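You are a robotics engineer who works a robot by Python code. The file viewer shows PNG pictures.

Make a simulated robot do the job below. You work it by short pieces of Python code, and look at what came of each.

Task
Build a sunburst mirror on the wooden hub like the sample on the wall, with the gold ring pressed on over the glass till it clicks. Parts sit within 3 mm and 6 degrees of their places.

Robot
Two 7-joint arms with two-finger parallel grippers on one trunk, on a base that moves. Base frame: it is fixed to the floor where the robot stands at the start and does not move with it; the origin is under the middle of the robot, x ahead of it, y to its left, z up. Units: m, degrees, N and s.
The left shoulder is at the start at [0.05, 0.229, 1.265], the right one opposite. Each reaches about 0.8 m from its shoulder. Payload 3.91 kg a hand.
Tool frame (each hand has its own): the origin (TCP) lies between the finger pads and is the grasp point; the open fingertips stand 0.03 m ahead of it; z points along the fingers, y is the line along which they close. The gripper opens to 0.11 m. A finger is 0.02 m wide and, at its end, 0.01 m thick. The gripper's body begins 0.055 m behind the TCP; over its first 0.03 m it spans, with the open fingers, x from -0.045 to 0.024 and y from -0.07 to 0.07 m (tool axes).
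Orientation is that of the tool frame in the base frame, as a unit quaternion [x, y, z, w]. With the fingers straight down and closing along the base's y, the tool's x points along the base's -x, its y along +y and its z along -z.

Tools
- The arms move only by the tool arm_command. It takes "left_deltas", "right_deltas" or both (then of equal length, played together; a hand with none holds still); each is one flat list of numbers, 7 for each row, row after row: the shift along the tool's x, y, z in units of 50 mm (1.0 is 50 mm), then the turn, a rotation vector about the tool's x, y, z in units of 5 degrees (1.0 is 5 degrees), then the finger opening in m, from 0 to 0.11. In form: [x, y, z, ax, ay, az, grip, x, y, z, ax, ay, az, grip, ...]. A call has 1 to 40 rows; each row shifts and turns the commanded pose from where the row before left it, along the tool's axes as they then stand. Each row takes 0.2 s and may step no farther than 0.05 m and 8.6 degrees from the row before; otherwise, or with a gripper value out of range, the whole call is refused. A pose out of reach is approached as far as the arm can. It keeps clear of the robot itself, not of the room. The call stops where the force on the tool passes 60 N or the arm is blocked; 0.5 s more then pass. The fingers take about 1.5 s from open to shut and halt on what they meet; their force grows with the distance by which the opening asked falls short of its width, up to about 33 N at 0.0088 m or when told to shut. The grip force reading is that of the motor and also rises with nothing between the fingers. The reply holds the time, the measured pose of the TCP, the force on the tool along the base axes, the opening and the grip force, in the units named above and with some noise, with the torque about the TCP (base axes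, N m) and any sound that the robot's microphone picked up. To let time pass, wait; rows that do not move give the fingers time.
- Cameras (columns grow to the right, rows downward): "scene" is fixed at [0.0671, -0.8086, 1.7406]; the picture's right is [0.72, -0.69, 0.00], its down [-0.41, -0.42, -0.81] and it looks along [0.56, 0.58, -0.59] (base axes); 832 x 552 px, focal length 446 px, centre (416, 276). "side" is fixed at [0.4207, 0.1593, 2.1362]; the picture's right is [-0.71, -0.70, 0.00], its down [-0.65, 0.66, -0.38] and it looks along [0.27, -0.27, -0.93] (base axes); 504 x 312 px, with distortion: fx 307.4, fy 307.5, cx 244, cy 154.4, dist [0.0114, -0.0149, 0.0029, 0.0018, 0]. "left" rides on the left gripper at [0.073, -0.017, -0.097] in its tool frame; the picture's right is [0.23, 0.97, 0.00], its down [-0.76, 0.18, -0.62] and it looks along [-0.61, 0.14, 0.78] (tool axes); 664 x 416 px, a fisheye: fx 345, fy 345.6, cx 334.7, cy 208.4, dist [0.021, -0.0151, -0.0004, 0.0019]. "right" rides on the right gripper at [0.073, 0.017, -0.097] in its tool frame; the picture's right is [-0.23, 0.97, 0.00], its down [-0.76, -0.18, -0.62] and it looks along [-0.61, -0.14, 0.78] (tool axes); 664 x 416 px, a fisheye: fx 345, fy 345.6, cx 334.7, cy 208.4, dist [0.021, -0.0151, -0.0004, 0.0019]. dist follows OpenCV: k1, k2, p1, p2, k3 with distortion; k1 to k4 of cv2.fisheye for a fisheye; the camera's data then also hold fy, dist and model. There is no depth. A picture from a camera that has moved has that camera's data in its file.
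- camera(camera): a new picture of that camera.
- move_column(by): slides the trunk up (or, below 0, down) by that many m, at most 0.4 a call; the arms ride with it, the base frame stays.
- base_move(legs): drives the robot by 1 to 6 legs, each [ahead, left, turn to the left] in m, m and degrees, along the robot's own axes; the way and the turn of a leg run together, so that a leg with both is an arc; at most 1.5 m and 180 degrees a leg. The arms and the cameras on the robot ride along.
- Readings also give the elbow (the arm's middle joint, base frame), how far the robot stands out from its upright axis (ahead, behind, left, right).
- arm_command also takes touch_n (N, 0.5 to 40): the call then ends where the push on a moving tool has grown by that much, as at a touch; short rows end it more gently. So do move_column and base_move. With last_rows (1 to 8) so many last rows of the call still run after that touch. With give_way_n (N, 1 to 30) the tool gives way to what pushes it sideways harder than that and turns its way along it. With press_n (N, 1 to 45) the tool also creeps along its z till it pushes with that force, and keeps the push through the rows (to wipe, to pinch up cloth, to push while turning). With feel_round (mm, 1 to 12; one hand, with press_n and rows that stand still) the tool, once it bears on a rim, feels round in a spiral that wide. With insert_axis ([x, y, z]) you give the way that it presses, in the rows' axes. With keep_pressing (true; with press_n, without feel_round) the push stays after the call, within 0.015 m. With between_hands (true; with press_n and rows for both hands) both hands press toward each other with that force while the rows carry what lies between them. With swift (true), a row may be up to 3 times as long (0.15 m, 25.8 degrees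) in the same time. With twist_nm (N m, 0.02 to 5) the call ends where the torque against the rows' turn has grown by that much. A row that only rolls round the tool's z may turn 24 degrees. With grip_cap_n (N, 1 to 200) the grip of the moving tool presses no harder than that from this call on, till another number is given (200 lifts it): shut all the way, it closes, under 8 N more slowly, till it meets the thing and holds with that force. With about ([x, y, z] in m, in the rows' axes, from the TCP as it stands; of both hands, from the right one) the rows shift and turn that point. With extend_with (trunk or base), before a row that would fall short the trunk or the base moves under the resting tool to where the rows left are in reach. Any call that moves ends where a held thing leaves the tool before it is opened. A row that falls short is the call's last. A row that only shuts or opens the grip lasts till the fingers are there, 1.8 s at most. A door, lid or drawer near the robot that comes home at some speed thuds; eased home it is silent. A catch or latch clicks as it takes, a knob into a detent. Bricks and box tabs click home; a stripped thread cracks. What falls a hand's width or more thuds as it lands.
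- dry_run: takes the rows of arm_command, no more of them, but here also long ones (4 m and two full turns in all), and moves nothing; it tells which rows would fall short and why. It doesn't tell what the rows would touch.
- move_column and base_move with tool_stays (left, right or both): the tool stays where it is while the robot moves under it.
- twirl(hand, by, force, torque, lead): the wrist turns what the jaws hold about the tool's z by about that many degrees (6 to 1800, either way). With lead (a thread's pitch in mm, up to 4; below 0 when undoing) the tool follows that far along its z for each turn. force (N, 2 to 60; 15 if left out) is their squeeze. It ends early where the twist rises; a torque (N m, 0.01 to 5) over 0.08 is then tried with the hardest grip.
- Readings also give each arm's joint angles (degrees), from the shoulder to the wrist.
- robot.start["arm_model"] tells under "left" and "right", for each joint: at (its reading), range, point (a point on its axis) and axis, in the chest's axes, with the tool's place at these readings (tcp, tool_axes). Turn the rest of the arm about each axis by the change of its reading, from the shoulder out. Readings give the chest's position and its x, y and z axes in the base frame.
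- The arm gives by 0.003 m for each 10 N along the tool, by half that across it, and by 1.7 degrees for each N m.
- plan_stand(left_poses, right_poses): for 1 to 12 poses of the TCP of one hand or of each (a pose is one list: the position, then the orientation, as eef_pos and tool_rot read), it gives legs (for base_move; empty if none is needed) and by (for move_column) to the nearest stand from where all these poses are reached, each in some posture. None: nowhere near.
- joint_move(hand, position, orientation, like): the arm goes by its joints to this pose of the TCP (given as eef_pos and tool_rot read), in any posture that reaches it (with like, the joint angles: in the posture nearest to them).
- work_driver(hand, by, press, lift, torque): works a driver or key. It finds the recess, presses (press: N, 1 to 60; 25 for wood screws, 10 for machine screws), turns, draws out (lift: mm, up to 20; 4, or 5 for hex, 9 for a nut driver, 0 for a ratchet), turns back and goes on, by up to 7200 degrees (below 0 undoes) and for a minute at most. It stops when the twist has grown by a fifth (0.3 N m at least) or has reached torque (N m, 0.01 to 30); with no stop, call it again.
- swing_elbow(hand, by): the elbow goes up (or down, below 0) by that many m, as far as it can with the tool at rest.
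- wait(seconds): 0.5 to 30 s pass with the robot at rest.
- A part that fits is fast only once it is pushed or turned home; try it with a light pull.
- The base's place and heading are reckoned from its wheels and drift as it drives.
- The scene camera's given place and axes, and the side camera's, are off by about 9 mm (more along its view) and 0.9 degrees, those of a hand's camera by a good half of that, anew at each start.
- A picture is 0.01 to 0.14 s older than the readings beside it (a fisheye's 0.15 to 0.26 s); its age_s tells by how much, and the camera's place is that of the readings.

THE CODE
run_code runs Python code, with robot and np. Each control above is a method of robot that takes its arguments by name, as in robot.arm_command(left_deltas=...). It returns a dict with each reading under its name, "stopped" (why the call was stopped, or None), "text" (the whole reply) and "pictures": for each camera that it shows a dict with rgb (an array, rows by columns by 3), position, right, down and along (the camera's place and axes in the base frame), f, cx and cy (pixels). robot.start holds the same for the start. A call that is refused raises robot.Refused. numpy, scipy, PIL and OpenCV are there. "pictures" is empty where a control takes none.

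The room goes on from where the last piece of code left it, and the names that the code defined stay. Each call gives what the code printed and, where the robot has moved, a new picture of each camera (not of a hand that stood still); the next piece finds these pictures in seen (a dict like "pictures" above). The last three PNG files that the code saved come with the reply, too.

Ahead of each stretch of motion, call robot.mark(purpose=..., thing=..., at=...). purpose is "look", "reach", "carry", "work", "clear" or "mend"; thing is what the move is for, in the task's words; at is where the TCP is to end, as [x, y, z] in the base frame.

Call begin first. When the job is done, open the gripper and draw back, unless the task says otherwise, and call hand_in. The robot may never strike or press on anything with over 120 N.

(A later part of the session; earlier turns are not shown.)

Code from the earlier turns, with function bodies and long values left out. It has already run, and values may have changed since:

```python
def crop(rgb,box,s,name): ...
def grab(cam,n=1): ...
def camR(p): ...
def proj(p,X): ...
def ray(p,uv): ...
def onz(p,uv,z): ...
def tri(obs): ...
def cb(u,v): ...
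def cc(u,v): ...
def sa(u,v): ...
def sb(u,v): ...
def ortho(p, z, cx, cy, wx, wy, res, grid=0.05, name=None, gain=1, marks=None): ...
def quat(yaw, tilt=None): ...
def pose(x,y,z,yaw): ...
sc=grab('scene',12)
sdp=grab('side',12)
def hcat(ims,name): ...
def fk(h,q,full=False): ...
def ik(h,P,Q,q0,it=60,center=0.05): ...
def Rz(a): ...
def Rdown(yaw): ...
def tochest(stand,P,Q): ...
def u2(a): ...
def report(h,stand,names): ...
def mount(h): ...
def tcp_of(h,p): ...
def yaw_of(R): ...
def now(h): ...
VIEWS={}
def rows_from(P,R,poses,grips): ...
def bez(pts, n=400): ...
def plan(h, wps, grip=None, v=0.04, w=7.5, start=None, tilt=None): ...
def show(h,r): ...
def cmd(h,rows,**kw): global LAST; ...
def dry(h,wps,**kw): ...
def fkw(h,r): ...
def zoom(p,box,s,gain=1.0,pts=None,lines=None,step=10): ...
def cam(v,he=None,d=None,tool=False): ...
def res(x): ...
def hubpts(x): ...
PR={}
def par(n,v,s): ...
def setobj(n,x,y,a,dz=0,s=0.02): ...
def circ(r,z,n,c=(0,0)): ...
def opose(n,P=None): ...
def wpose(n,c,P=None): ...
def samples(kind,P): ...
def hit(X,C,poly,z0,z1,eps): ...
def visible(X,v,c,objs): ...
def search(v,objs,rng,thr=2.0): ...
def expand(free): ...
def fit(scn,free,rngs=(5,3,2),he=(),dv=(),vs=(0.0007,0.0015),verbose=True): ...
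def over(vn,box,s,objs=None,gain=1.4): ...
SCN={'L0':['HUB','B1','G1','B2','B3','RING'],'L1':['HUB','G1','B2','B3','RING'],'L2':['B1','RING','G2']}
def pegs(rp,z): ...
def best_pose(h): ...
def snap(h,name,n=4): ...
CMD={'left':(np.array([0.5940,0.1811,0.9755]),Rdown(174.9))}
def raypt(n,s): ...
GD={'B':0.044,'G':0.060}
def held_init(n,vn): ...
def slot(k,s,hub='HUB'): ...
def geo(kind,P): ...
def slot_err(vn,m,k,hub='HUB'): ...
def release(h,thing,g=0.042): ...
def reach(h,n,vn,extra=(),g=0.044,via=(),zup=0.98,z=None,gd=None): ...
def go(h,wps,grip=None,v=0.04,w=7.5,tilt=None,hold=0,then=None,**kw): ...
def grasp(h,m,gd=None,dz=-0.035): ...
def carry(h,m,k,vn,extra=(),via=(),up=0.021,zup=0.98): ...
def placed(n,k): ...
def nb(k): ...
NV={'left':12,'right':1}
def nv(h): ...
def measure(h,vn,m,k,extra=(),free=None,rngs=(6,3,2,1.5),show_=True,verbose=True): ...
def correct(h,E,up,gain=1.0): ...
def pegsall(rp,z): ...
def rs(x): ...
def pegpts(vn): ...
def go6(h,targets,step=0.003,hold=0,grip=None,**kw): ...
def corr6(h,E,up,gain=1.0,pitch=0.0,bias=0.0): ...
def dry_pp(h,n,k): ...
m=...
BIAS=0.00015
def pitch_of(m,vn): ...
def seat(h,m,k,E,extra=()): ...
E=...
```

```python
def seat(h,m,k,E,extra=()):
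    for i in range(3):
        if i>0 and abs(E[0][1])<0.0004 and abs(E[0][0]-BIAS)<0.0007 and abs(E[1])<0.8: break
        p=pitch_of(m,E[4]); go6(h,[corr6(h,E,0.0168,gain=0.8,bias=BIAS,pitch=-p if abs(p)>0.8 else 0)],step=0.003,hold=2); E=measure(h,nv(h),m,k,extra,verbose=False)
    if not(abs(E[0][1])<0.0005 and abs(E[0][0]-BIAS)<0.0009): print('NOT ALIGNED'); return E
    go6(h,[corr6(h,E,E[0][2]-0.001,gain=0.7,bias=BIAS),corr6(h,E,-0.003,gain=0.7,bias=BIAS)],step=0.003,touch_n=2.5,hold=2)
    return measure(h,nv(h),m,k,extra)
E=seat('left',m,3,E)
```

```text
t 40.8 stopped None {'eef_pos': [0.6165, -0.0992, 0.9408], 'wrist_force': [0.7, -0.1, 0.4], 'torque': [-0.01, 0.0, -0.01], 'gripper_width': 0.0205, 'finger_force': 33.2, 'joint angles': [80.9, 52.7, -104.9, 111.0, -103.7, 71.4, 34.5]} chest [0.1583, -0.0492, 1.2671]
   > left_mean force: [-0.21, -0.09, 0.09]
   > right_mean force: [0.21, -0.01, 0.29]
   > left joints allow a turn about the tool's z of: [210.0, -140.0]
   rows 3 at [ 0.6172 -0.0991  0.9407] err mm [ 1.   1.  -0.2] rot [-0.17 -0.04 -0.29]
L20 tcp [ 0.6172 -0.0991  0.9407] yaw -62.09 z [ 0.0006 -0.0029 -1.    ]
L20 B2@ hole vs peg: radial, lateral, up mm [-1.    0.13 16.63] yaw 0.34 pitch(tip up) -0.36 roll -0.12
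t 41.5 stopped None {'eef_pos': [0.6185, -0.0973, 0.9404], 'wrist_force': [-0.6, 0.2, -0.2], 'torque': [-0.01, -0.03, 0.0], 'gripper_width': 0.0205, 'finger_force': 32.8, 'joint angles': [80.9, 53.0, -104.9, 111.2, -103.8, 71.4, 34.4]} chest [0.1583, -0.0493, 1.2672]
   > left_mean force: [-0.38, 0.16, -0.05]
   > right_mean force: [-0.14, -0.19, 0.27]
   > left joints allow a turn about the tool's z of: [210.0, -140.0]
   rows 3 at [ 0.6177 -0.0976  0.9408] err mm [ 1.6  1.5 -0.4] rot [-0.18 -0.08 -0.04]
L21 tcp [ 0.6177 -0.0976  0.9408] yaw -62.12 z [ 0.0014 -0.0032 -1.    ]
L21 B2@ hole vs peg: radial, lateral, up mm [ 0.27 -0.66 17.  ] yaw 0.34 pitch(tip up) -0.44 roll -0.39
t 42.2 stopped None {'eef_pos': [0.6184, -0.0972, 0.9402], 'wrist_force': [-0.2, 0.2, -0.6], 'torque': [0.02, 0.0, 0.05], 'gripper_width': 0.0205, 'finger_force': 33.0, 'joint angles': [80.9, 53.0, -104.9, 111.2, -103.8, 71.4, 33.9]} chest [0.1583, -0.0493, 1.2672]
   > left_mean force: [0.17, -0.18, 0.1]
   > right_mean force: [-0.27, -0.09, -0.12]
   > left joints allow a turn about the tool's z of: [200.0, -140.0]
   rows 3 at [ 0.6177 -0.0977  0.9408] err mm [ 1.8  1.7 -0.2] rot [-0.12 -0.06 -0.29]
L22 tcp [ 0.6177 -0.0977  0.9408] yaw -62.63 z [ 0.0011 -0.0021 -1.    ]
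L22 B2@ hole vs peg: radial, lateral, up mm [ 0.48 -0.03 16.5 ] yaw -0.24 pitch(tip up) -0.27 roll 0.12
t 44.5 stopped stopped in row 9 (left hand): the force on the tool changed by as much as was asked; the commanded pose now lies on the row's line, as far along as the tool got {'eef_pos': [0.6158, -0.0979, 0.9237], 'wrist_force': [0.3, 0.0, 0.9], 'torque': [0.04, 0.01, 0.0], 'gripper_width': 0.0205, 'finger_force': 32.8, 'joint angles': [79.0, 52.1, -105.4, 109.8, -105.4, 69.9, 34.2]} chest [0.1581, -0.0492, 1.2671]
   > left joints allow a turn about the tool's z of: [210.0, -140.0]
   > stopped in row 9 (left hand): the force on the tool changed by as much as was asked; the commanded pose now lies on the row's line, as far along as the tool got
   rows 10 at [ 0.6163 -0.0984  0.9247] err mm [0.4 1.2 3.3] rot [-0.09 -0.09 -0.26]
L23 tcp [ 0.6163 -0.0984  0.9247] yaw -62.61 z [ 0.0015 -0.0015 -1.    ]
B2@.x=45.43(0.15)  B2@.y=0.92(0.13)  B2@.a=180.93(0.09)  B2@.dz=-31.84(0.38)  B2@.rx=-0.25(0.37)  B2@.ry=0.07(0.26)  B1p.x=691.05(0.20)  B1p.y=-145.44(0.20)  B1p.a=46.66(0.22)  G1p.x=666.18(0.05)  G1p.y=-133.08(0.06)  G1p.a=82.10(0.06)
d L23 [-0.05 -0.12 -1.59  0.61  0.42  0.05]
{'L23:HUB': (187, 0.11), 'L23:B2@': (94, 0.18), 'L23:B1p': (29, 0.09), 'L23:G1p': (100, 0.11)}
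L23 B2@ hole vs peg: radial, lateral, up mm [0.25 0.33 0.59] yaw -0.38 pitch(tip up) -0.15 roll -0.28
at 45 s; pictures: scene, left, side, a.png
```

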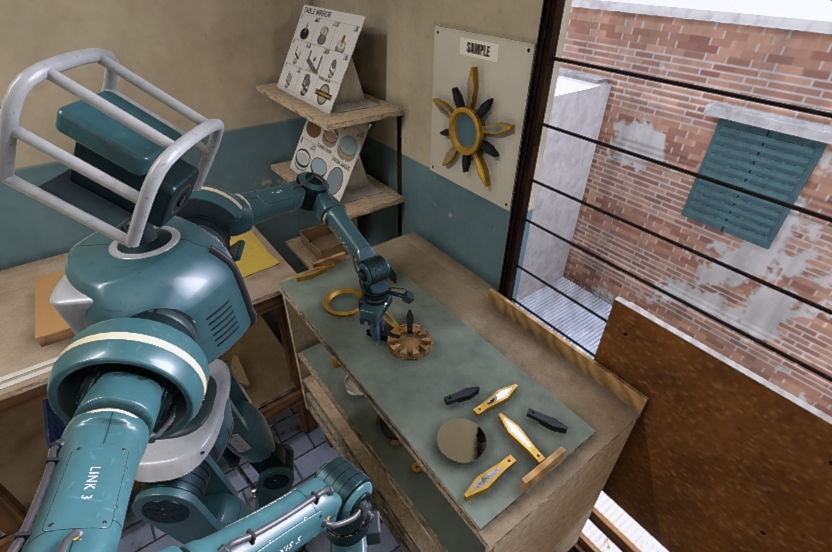

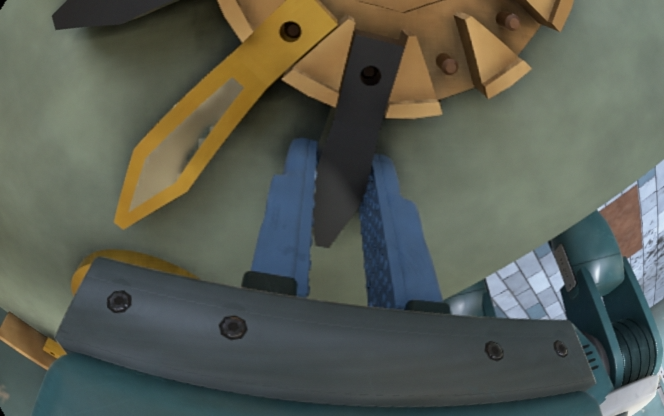

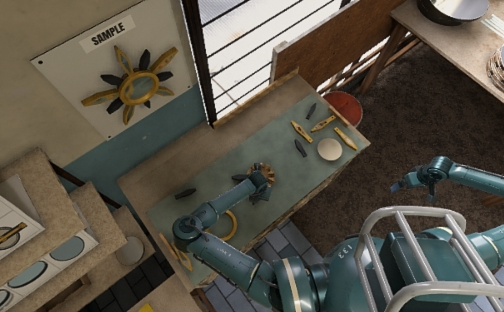

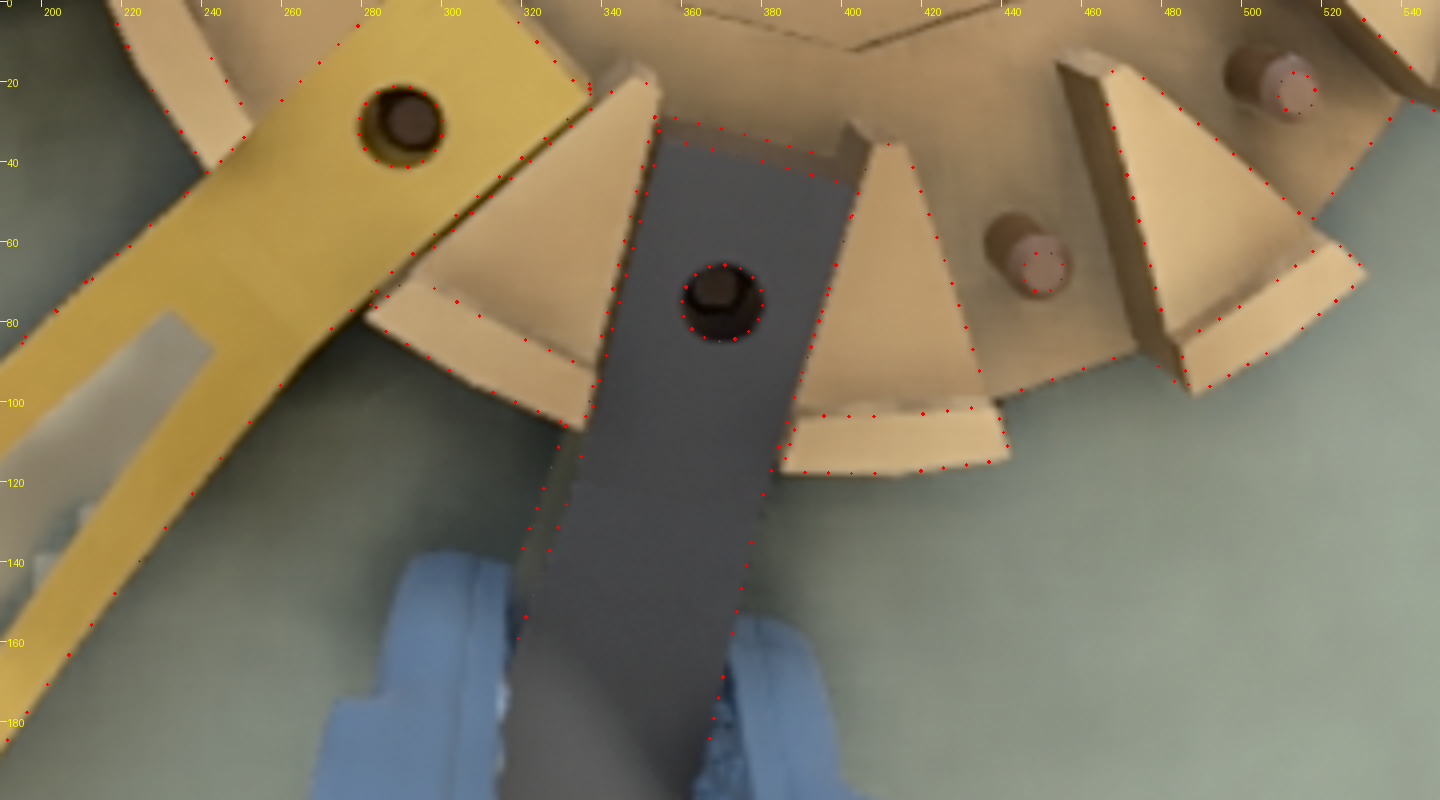

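```python
placed('B2',3)
if dry_pp('left','G2',4):
    release('left','black ray')
    m=reach('left','G2',nv('left'),['RING'],z=0.975,gd=0.066)
    vn='L'+str(NV['left']-1)
    hcat([ortho(cam(VIEWS[vn]),PR['zt']+z,0.65,0.26,0.18,0.12,0.0002,grid=0.01,gain=1.3) for z in (0.0,0.03)],'b.png')
```

```text
14 every row is in reach
t 45.3 stopped None {'eef_pos': [0.6158, -0.0979, 0.9236], 'wrist_force': [0.3, -1.0, -0.9], 'torque': [-0.01, -0.03, 0.02], 'gripper_width': 0.0424, 'finger_force': 0.1, 'joint angles': [79.0, 52.1, -105.4, 109.8, -105.4, 69.9, 34.2]} chest [0.1582, -0.0493, 1.2671]
   > left_mean force: [-0.17, 0.2, 0.27]
   > right_mean force: [-0.18, 0.06, 0.27]
   > left joints allow a turn about the tool's z of: [210.0, -140.0]
t 48.5 stopped None {'eef_pos': [0.643, 0.2629, 0.9741], 'wrist_force': [0.9, 0.4, -0.8], 'torque': [-0.03, -0.03, 0.0], 'gripper_width': 0.0424, 'finger_force': 0.1, 'joint angles': [81.2, 115.4, -104.4, 114.8, -95.8, 67.8, 27.8]} chest [0.1581, -0.0496, 1.2649]
   > left joints allow a turn about the tool's z of: [200.0, -140.0]
   rows 15 at [0.6425 0.2634 0.9745] err mm [-0.2  0.8 -0.5] rot [-0.5  -0.12 -0.25]
L24 tcp [0.6425 0.2634 0.9745] yaw -7.49 z [ 0.002  -0.0087 -1.    ]

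d L24 [-0.19 -3.1  -1.37 -1.36  1.2  -7.55]
{'L24:G2': (86, 0.16), 'L24:RING': (191, 0.22)}
in hand [ 65.88   3.95 -82.43] -179.31
at 49 s; pictures: scene, left, side, a.png, b.png
```

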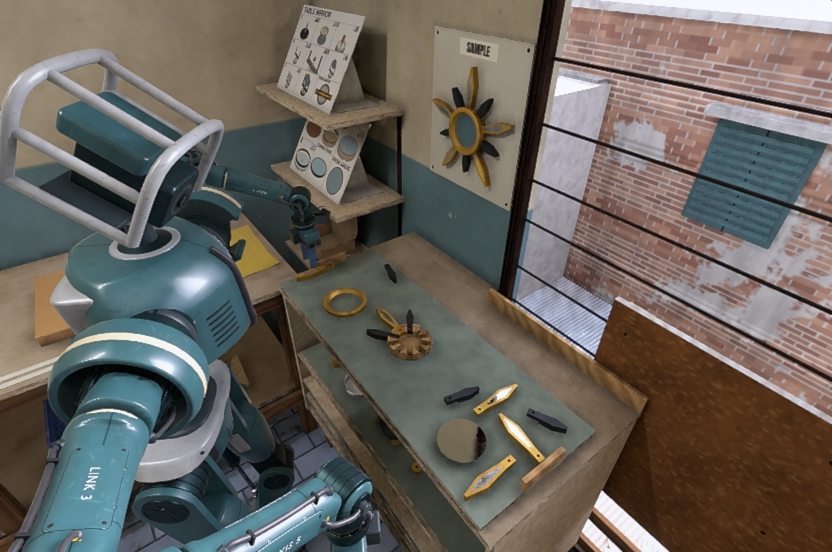

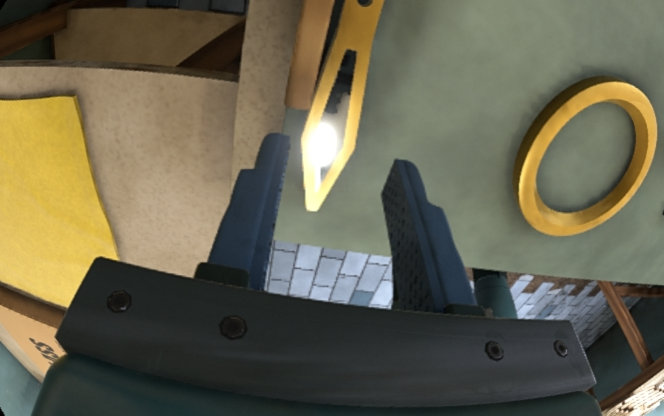

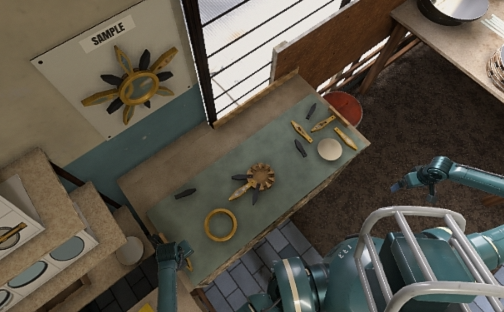

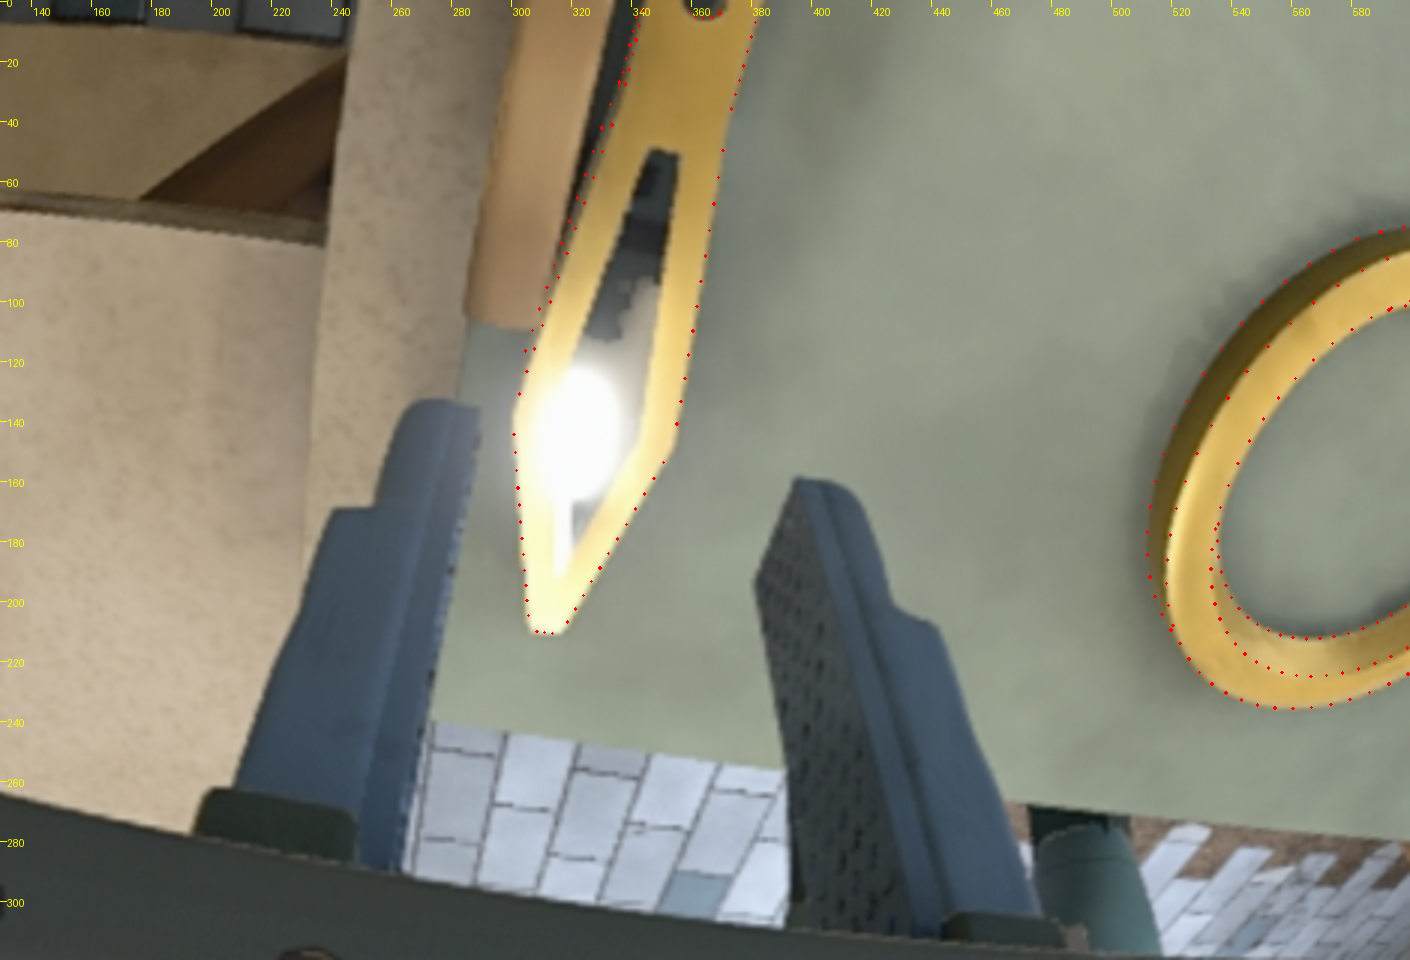

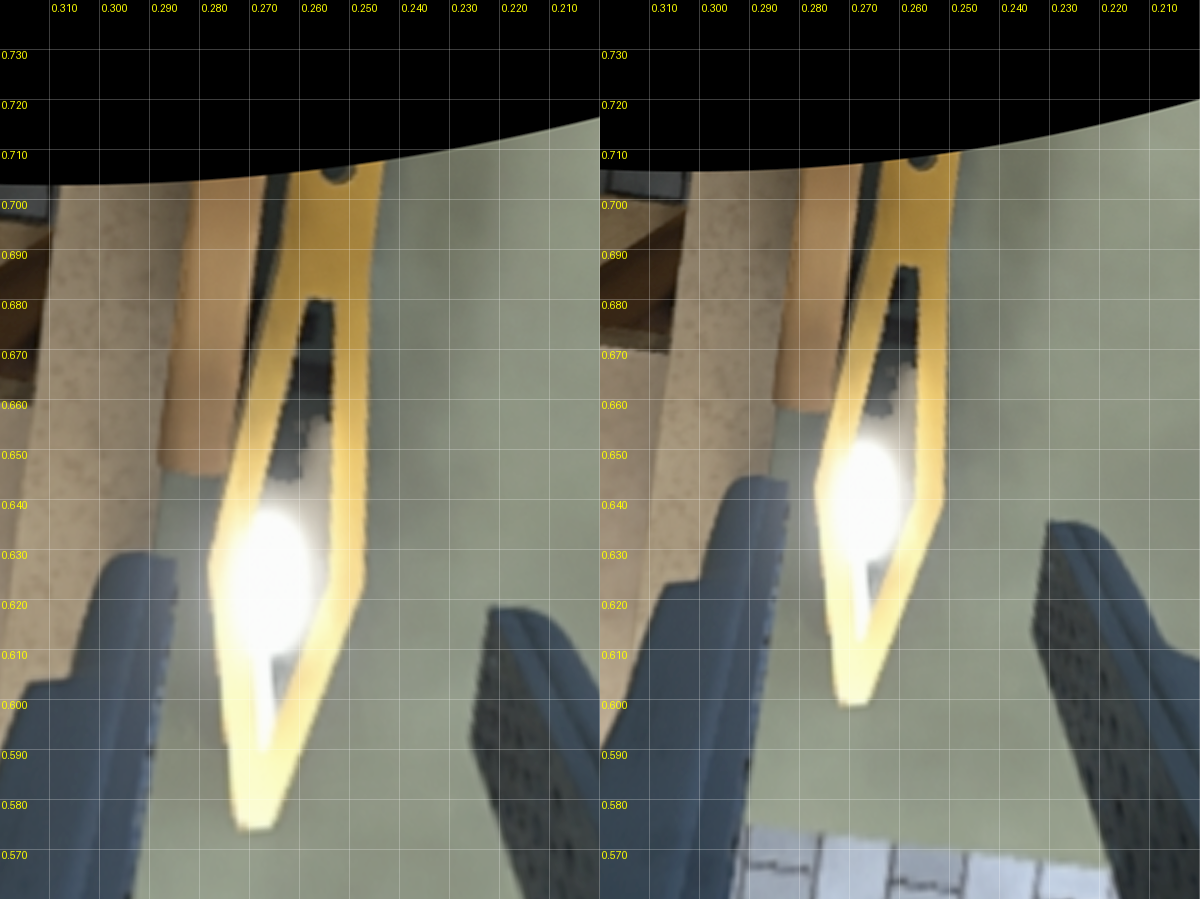

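```python
vn=nv('left'); snap('left',vn); SCN[vn]=['G2','RING']; fit({vn:SCN[vn]},[],rngs=(10,6,3,2),dv=[vn],vs=(0.002,0.003)); held_init('G2',vn)
t,R=opose('G2')
def batten(s,hh): 
    B=np.array([[s,-0.0125,0],[s,-0.0125,hh],[s,-0.0245,hh],[s,-0.0245,0],[s,-0.0125,0]])
    return B@R.T+t
hcat([zoom(VIEWS['L3'],(470,240,560,330),7,1.4,lines=[proj(cam(VIEWS['L3']),batten(0.0534,0.03))]),zoom(VIEWS['L2'],(430,200,520,290),7,1.4,lines=[proj(cam(VIEWS['L2']),batten(0.0534,0.03))])],'a.png')
```

```text
L25 tcp [0.6425 0.2634 0.9745] yaw -7.49 z [ 0.002  -0.0087 -1.    ]

d L25 [-0.19 -3.1  -1.37 -1.37  1.18 -7.55]
{'L25:G2': (86, 0.16), 'L25:RING': (191, 0.22)}
in hand [ 65.88   3.96 -82.43] -179.31
at 49 s; pictures: a.png
```

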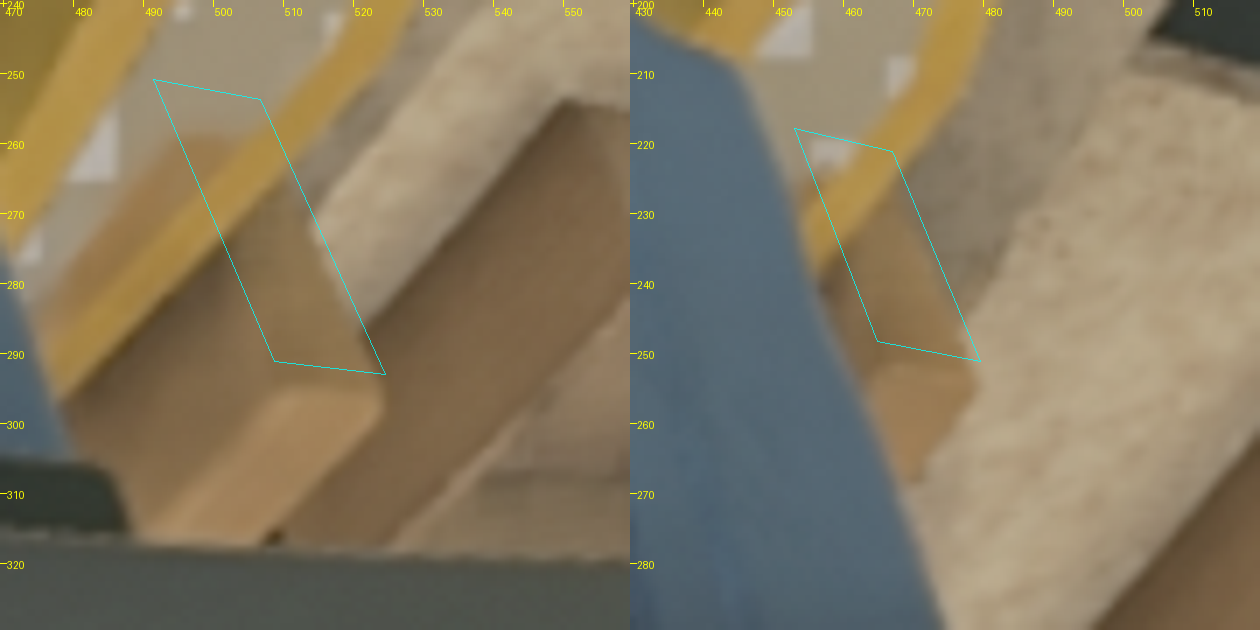

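```python
P=CMD['left'][0]
go('left',[(P[0],P[1],0.957,None)],v=0.03) if False else None
r=go('left',[(P[0],P[1]+0.0005,PR['zt']+0.035,None)],v=0.02,hold=2)
vn=nv('left'); snap('left',vn); SCN[vn]=['G2','RING']; fit({vn:SCN[vn]},[],rngs=(10,6,3,2),dv=[vn],vs=(0.002,0.003)); m=held_init('G2',vn)
over(vn,(130,0,600,320),3).save('a.png')
```

```text
t 50.0 stopped None {'eef_pos': [0.6458, 0.2633, 0.9244], 'wrist_force': [0.4, 0.1, 0.0], 'torque': [0.03, -0.01, -0.03], 'gripper_width': 0.0424, 'finger_force': 0.1, 'joint angles': [81.0, 110.2, -113.8, 110.2, -98.8, 58.4, 29.5]} chest [0.1586, -0.0506, 1.2662]
   > left_mean force: [0.23, -0.33, -0.19]
   > right_mean force: [0.42, 0.51, -0.69]
   > left joints allow a turn about the tool's z of: [200.0, -140.0]
   rows 7 at [0.6454 0.2629 0.9245] err mm [ 2.7 -0.2 -1.3] rot [-0.33 -0.14 -0.35]
L26 tcp [0.6454 0.2629 0.9245] yaw -7.59 z [ 0.0025 -0.0057 -1.    ]

d L26 [ 0.3   1.1  -1.06  0.02  1.53  0.76]
{'L26:G2': (109, 0.18), 'L26:RING': (119, 0.29)}
in hand [ 63.19  -1.22 -32.74] -179.69
at 50 s; pictures: scene, left, side, a.png
```

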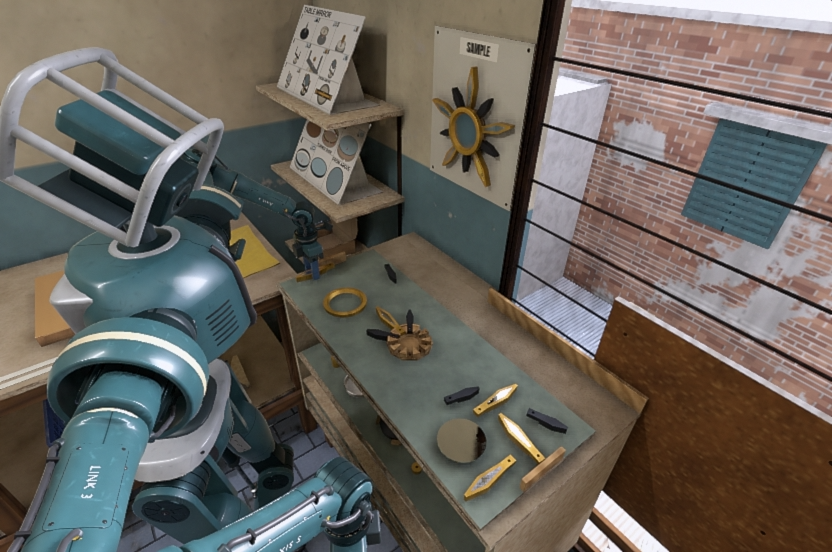

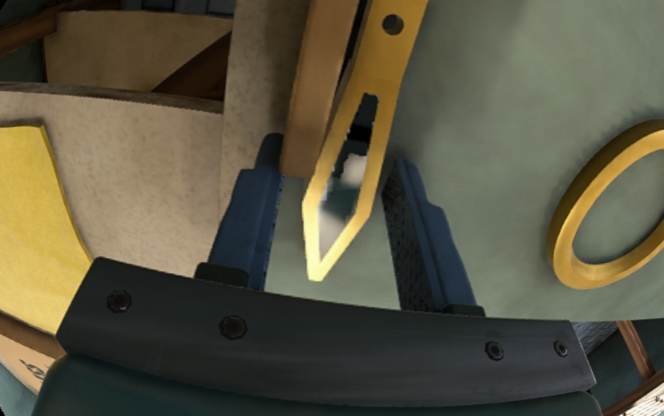

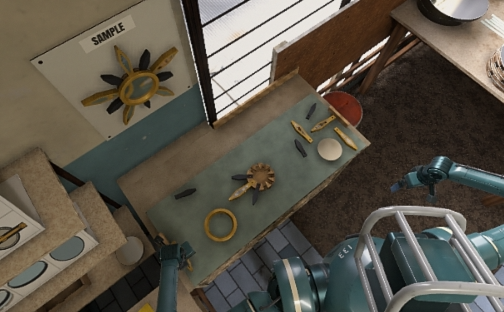

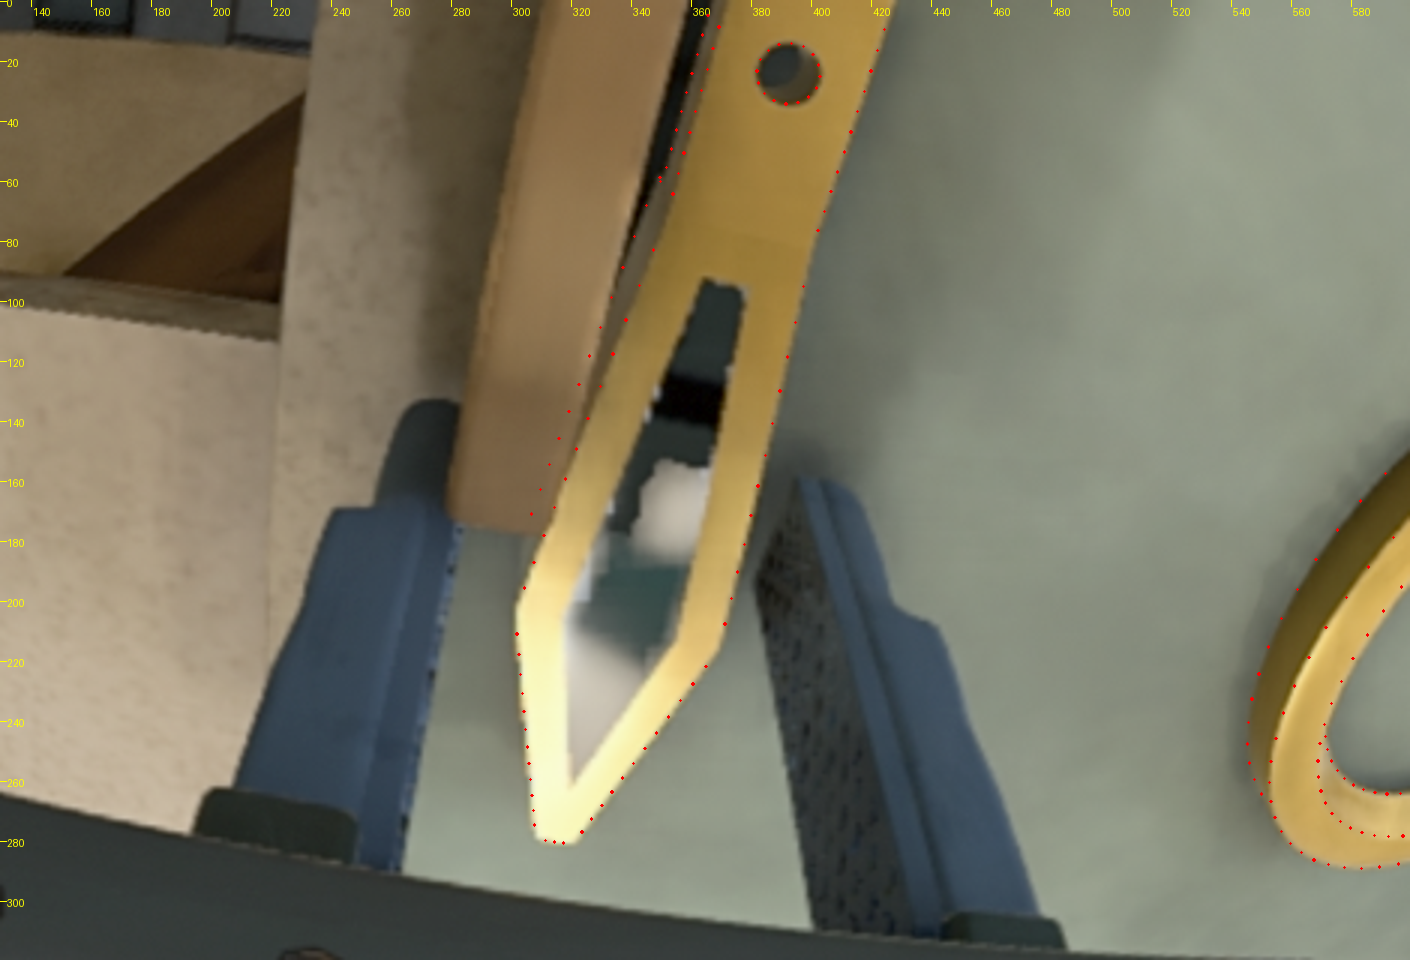

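```python
if grasp('left',m,gd=0.064,dz=-0.0335):
    E=carry('left',m,4,nv('left'))
```

```text
t 50.7 stopped None {'eef_pos': [0.6429, 0.2611, 0.9251], 'wrist_force': [0.1, 0.0, 0.3], 'torque': [-0.01, 0.0, 0.04], 'gripper_width': 0.0265, 'finger_force': 33.3, 'joint angles': [80.9, 110.4, -113.6, 110.8, -99.0, 58.6, 30.4]} chest [0.1586, -0.0506, 1.2662]
   > left joints allow a turn about the tool's z of: [200.0, -140.0]
   rows 2 at [0.6437 0.2614 0.9254] err mm [ 2.  -0.3 -1. ] rot [-0.33 -0.12 -0.18]
t 54.4 stopped None {'eef_pos': [0.5602, -0.1298, 0.9455], 'wrist_force': [-1.0, 0.5, -0.7], 'torque': [-0.03, 0.02, 0.0], 'gripper_width': 0.0265, 'finger_force': 33.1, 'joint angles': [80.4, 45.7, -104.4, 116.6, -106.3, 74.2, 83.7]} chest [0.1582, -0.0488, 1.2658]
   > left_mean force: [0.15, -0.18, -0.04]
   > right_mean force: [-0.17, -0.06, 0.06]
   > left joints allow a turn about the tool's z of: [260.0, -90.0]
   rows 18 at [ 0.5604 -0.13    0.946 ] err mm [-1.1  1.4  0.7] rot [-0.19 -0.19 -0.4 ]
L27 tcp [ 0.5604 -0.13    0.946 ] yaw -25.69 z [ 0.0033 -0.0033 -1.    ]
G2@.x=64.46(0.11)  G2@.y=0.28(0.09)  G2@.a=180.13(0.06)  G2@.dz=-34.31(0.40)  G2@.rx=-0.29(0.26)  G2@.ry=-0.01(0.21)  G1p.x=665.75(0.50)  G1p.y=-133.39(0.50)  G1p.a=82.71(1.15)  B2p.x=637.82(0.14)  B2p.y=-138.46(0.23)  B2p.a=118.31(0.16)
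d L27 [-0.47 -0.51 -1.17 -0.31  0.25 -0.12]
{'L27:HUB': (73, 0.16), 'L27:G2@': (96, 0.12), 'L27:B2p': (49, 0.17)}
L27 G2@ hole vs peg: radial, lateral, up mm [ 1.26  0.12 19.99] yaw -0.28 pitch(tip up) -0.24 roll -0.18
at 54 s; pictures: scene, left, side, a.png
```

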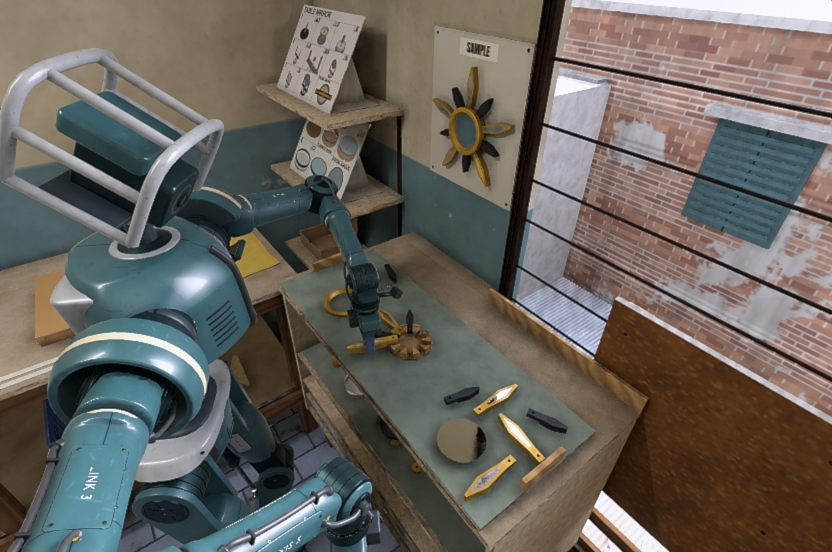

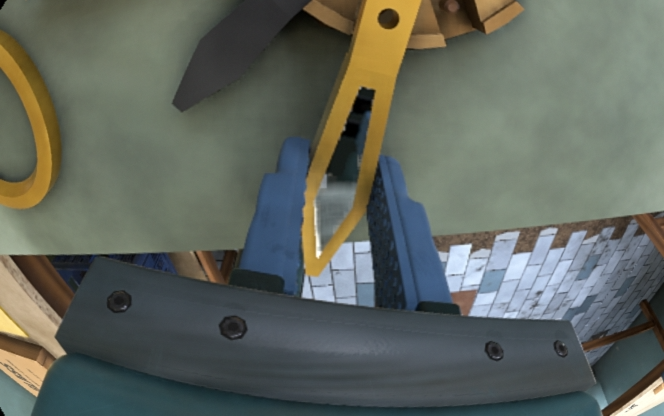

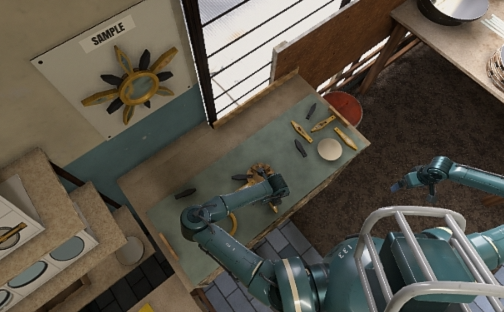

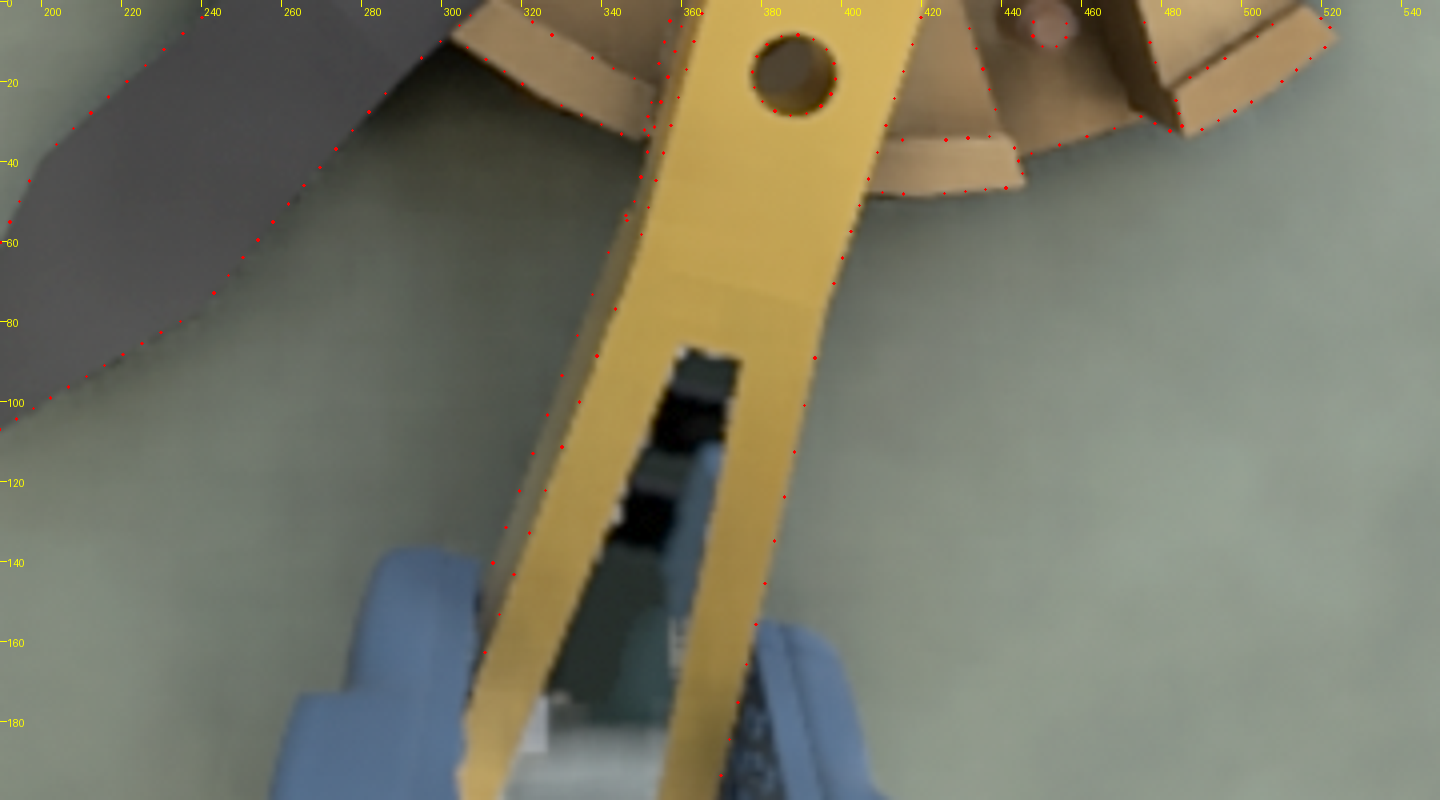

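```python
def seat(h,m,k,E,extra=()):
    for i in range(4):
        if i>0 and abs(E[0][1])<0.0004 and abs(E[0][0]-BIAS)<0.0007 and abs(E[1])<0.8: break
        p=pitch_of(m,E[4]); go6(h,[corr6(h,E,0.0168,gain=0.7,bias=BIAS,pitch=-p if abs(p)>0.8 else 0)],step=0.003,hold=2); E=measure(h,nv(h),m,k,extra,verbose=False)
    if not(abs(E[0][1])<0.0005 and abs(E[0][0]-BIAS)<0.0009): print('NOT ALIGNED'); return E
    go6(h,[corr6(h,E,E[0][2]-0.001,gain=0.6,bias=BIAS),corr6(h,E,-0.003,gain=0.6,bias=BIAS)],step=0.003,touch_n=2.5,hold=2)
    return measure(h,nv(h),m,k,extra)
E=seat('left',m,4,E)
```

```text
t 55.3 stopped None {'eef_pos': [0.5605, -0.1315, 0.9413], 'wrist_force': [0.5, 0.0, 0.6], 'torque': [0.0, 0.02, -0.04], 'gripper_width': 0.0265, 'finger_force': 32.9, 'joint angles': [80.0, 45.7, -104.5, 116.1, -106.7, 73.8, 83.4]} chest [0.1582, -0.0487, 1.2658]
   > left_mean force: [-0.02, -0.06, -0.18]
   > right_mean force: [0.12, 0.11, 0.22]
   > left joints allow a turn about the tool's z of: [260.0, -90.0]
   rows 4 at [ 0.5613 -0.1303  0.9422] err mm [-0.9  1.4  0.1] rot [-0.27 -0.2  -0.39]
L28 tcp [ 0.5613 -0.1303  0.9422] yaw -25.68 z [ 0.0034 -0.0048 -1.    ]
L28 G2@ hole vs peg: radial, lateral, up mm [-0.   -0.43 16.62] yaw -0.27 pitch(tip up) -0.2 roll -0.09
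t 56.0 stopped None {'eef_pos': [0.5614, -0.1307, 0.9416], 'wrist_force': [-0.3, 0.0, 0.1], 'torque': [0.0, 0.01, 0.02], 'gripper_width': 0.0265, 'finger_force': 32.8, 'joint angles': [80.0, 45.6, -104.5, 115.9, -106.6, 73.8, 83.3]} chest [0.1582, -0.0488, 1.2658]
   > left_mean force: [0.12, -0.14, -1.13]
   > right_mean force: [0.29, 0.16, -0.15]
   > left joints allow a turn about the tool's z of: [260.0, -90.0]
   rows 3 at [ 0.5623 -0.1304  0.9424] err mm [0.3 1.5 0.1] rot [-0.2  -0.19 -0.34]
L29 tcp [ 0.5623 -0.1304  0.9424] yaw -25.63 z [ 0.0033 -0.0036 -1.    ]
L29 G2@ hole vs peg: radial, lateral, up mm [-0.74 -0.74 16.19] yaw -0.18 pitch(tip up) -0.22 roll -0.24
t 56.7 stopped None {'eef_pos': [0.5609, -0.1325, 0.9419], 'wrist_force': [0.1, -0.2, -0.1], 'torque': [0.02, -0.01, 0.02], 'gripper_width': 0.0265, 'finger_force': 32.6, 'joint angles': [80.0, 45.5, -104.4, 116.2, -106.6, 73.9, 83.6]} chest [0.1582, -0.0488, 1.2658]
   > left_mean force: [0.06, 0.05, -0.18]
   > right_mean force: [0.18, 0.39, 0.41]
   > left joints allow a turn about the tool's z of: [260.0, -90.0]
   rows 3 at [ 0.5607 -0.1314  0.9432] err mm [-0.5  0.7  0.3] rot [-0.23 -0.18 -0.43]
L30 tcp [ 0.5607 -0.1314  0.9432] yaw -25.72 z [ 0.0031 -0.004  -1.    ]
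L30 G2@ hole vs peg: radial, lateral, up mm [ 0.85  0.25 17.17] yaw -0.28 pitch(tip up) -0.24 roll -0.15
t 57.4 stopped None {'eef_pos': [0.5603, -0.133, 0.9431], 'wrist_force': [0.1, -0.8, 0.3], 'torque': [0.02, 0.0, -0.02], 'gripper_width': 0.0265, 'finger_force': 32.7, 'joint angles': [80.0, 45.4, -104.4, 116.0, -106.5, 73.9, 83.5]} chest [0.1582, -0.0488, 1.2658]
   > left_mean force: [-0.06, 0.15, -0.35]
   > right_mean force: [-0.12, 0.06, -0.28]
   > left joints allow a turn about the tool's z of: [260.0, -90.0]
   rows 3 at [ 0.5606 -0.1317  0.9436] err mm [-1.1  0.5  1.1] rot [-0.21 -0.14 -0.42]
L31 tcp [ 0.5606 -0.1317  0.9436] yaw -25.71 z [ 0.0025 -0.0037 -1.    ]
L31 G2@ hole vs peg: radial, lateral, up mm [-0.52  0.15 17.14] yaw -0.22 pitch(tip up) -0.18 roll -0.19
t 58.6 stopped stopped in row 3 (left hand): the force on the tool changed by as much as was asked; the commanded pose now lies on the row's line, as far along as the tool got {'eef_pos': [0.5617, -0.1302, 0.94], 'wrist_force': [-0.2, 0.1, 0.3], 'torque': [0.01, -0.03, 0.01], 'gripper_width': 0.0265, 'finger_force': 33.2, 'joint angles': [79.7, 45.6, -104.5, 115.9, -106.9, 73.7, 83.3]} chest [0.1581, -0.0488, 1.2657]
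   > left joints allow a turn about the tool's z of: [260.0, -90.0]
   > stopped in row 3 (left hand): the force on the tool changed by as much as was asked; the commanded pose now lies on the row's line, as far along as the tool got
   rows 10 at [ 0.5617 -0.1302  0.9406] err mm [ 0.3  1.8 18.2] rot [-0.23 -0.21 -0.42]
L32 tcp [ 0.5617 -0.1302  0.9406] yaw -25.71 z [ 0.0037 -0.004  -1.    ]
G2@.x=64.59(0.11)  G2@.y=0.77(0.08)  G2@.a=180.51(0.06)  G2@.dz=-32.78(0.38)  G2@.rx=-0.35(0.23)  G2@.ry=1.18(0.20)  G1p.x=665.82(0.49)  G1p.y=-133.41(0.50)  G1p.a=82.00(0.28)  B2p.x=637.73(0.14)  B2p.y=-138.55(0.21)  B2p.a=118.27(0.15)
d L32 [ 0.07 -0.26 -1.38  0.03  0.29  0.61]
{'L32:HUB': (77, 0.17), 'L32:G2@': (95, 0.09), 'L32:G1p': (2, 0.02), 'L32:B2p': (50, 0.16)}
L32 G2@ hole vs peg: radial, lateral, up mm [-0.43 -1.3  15.98] yaw 0.12 pitch(tip up) -1.45 roll -0.23
at 59 s; pictures: scene, left, side, a.png
```

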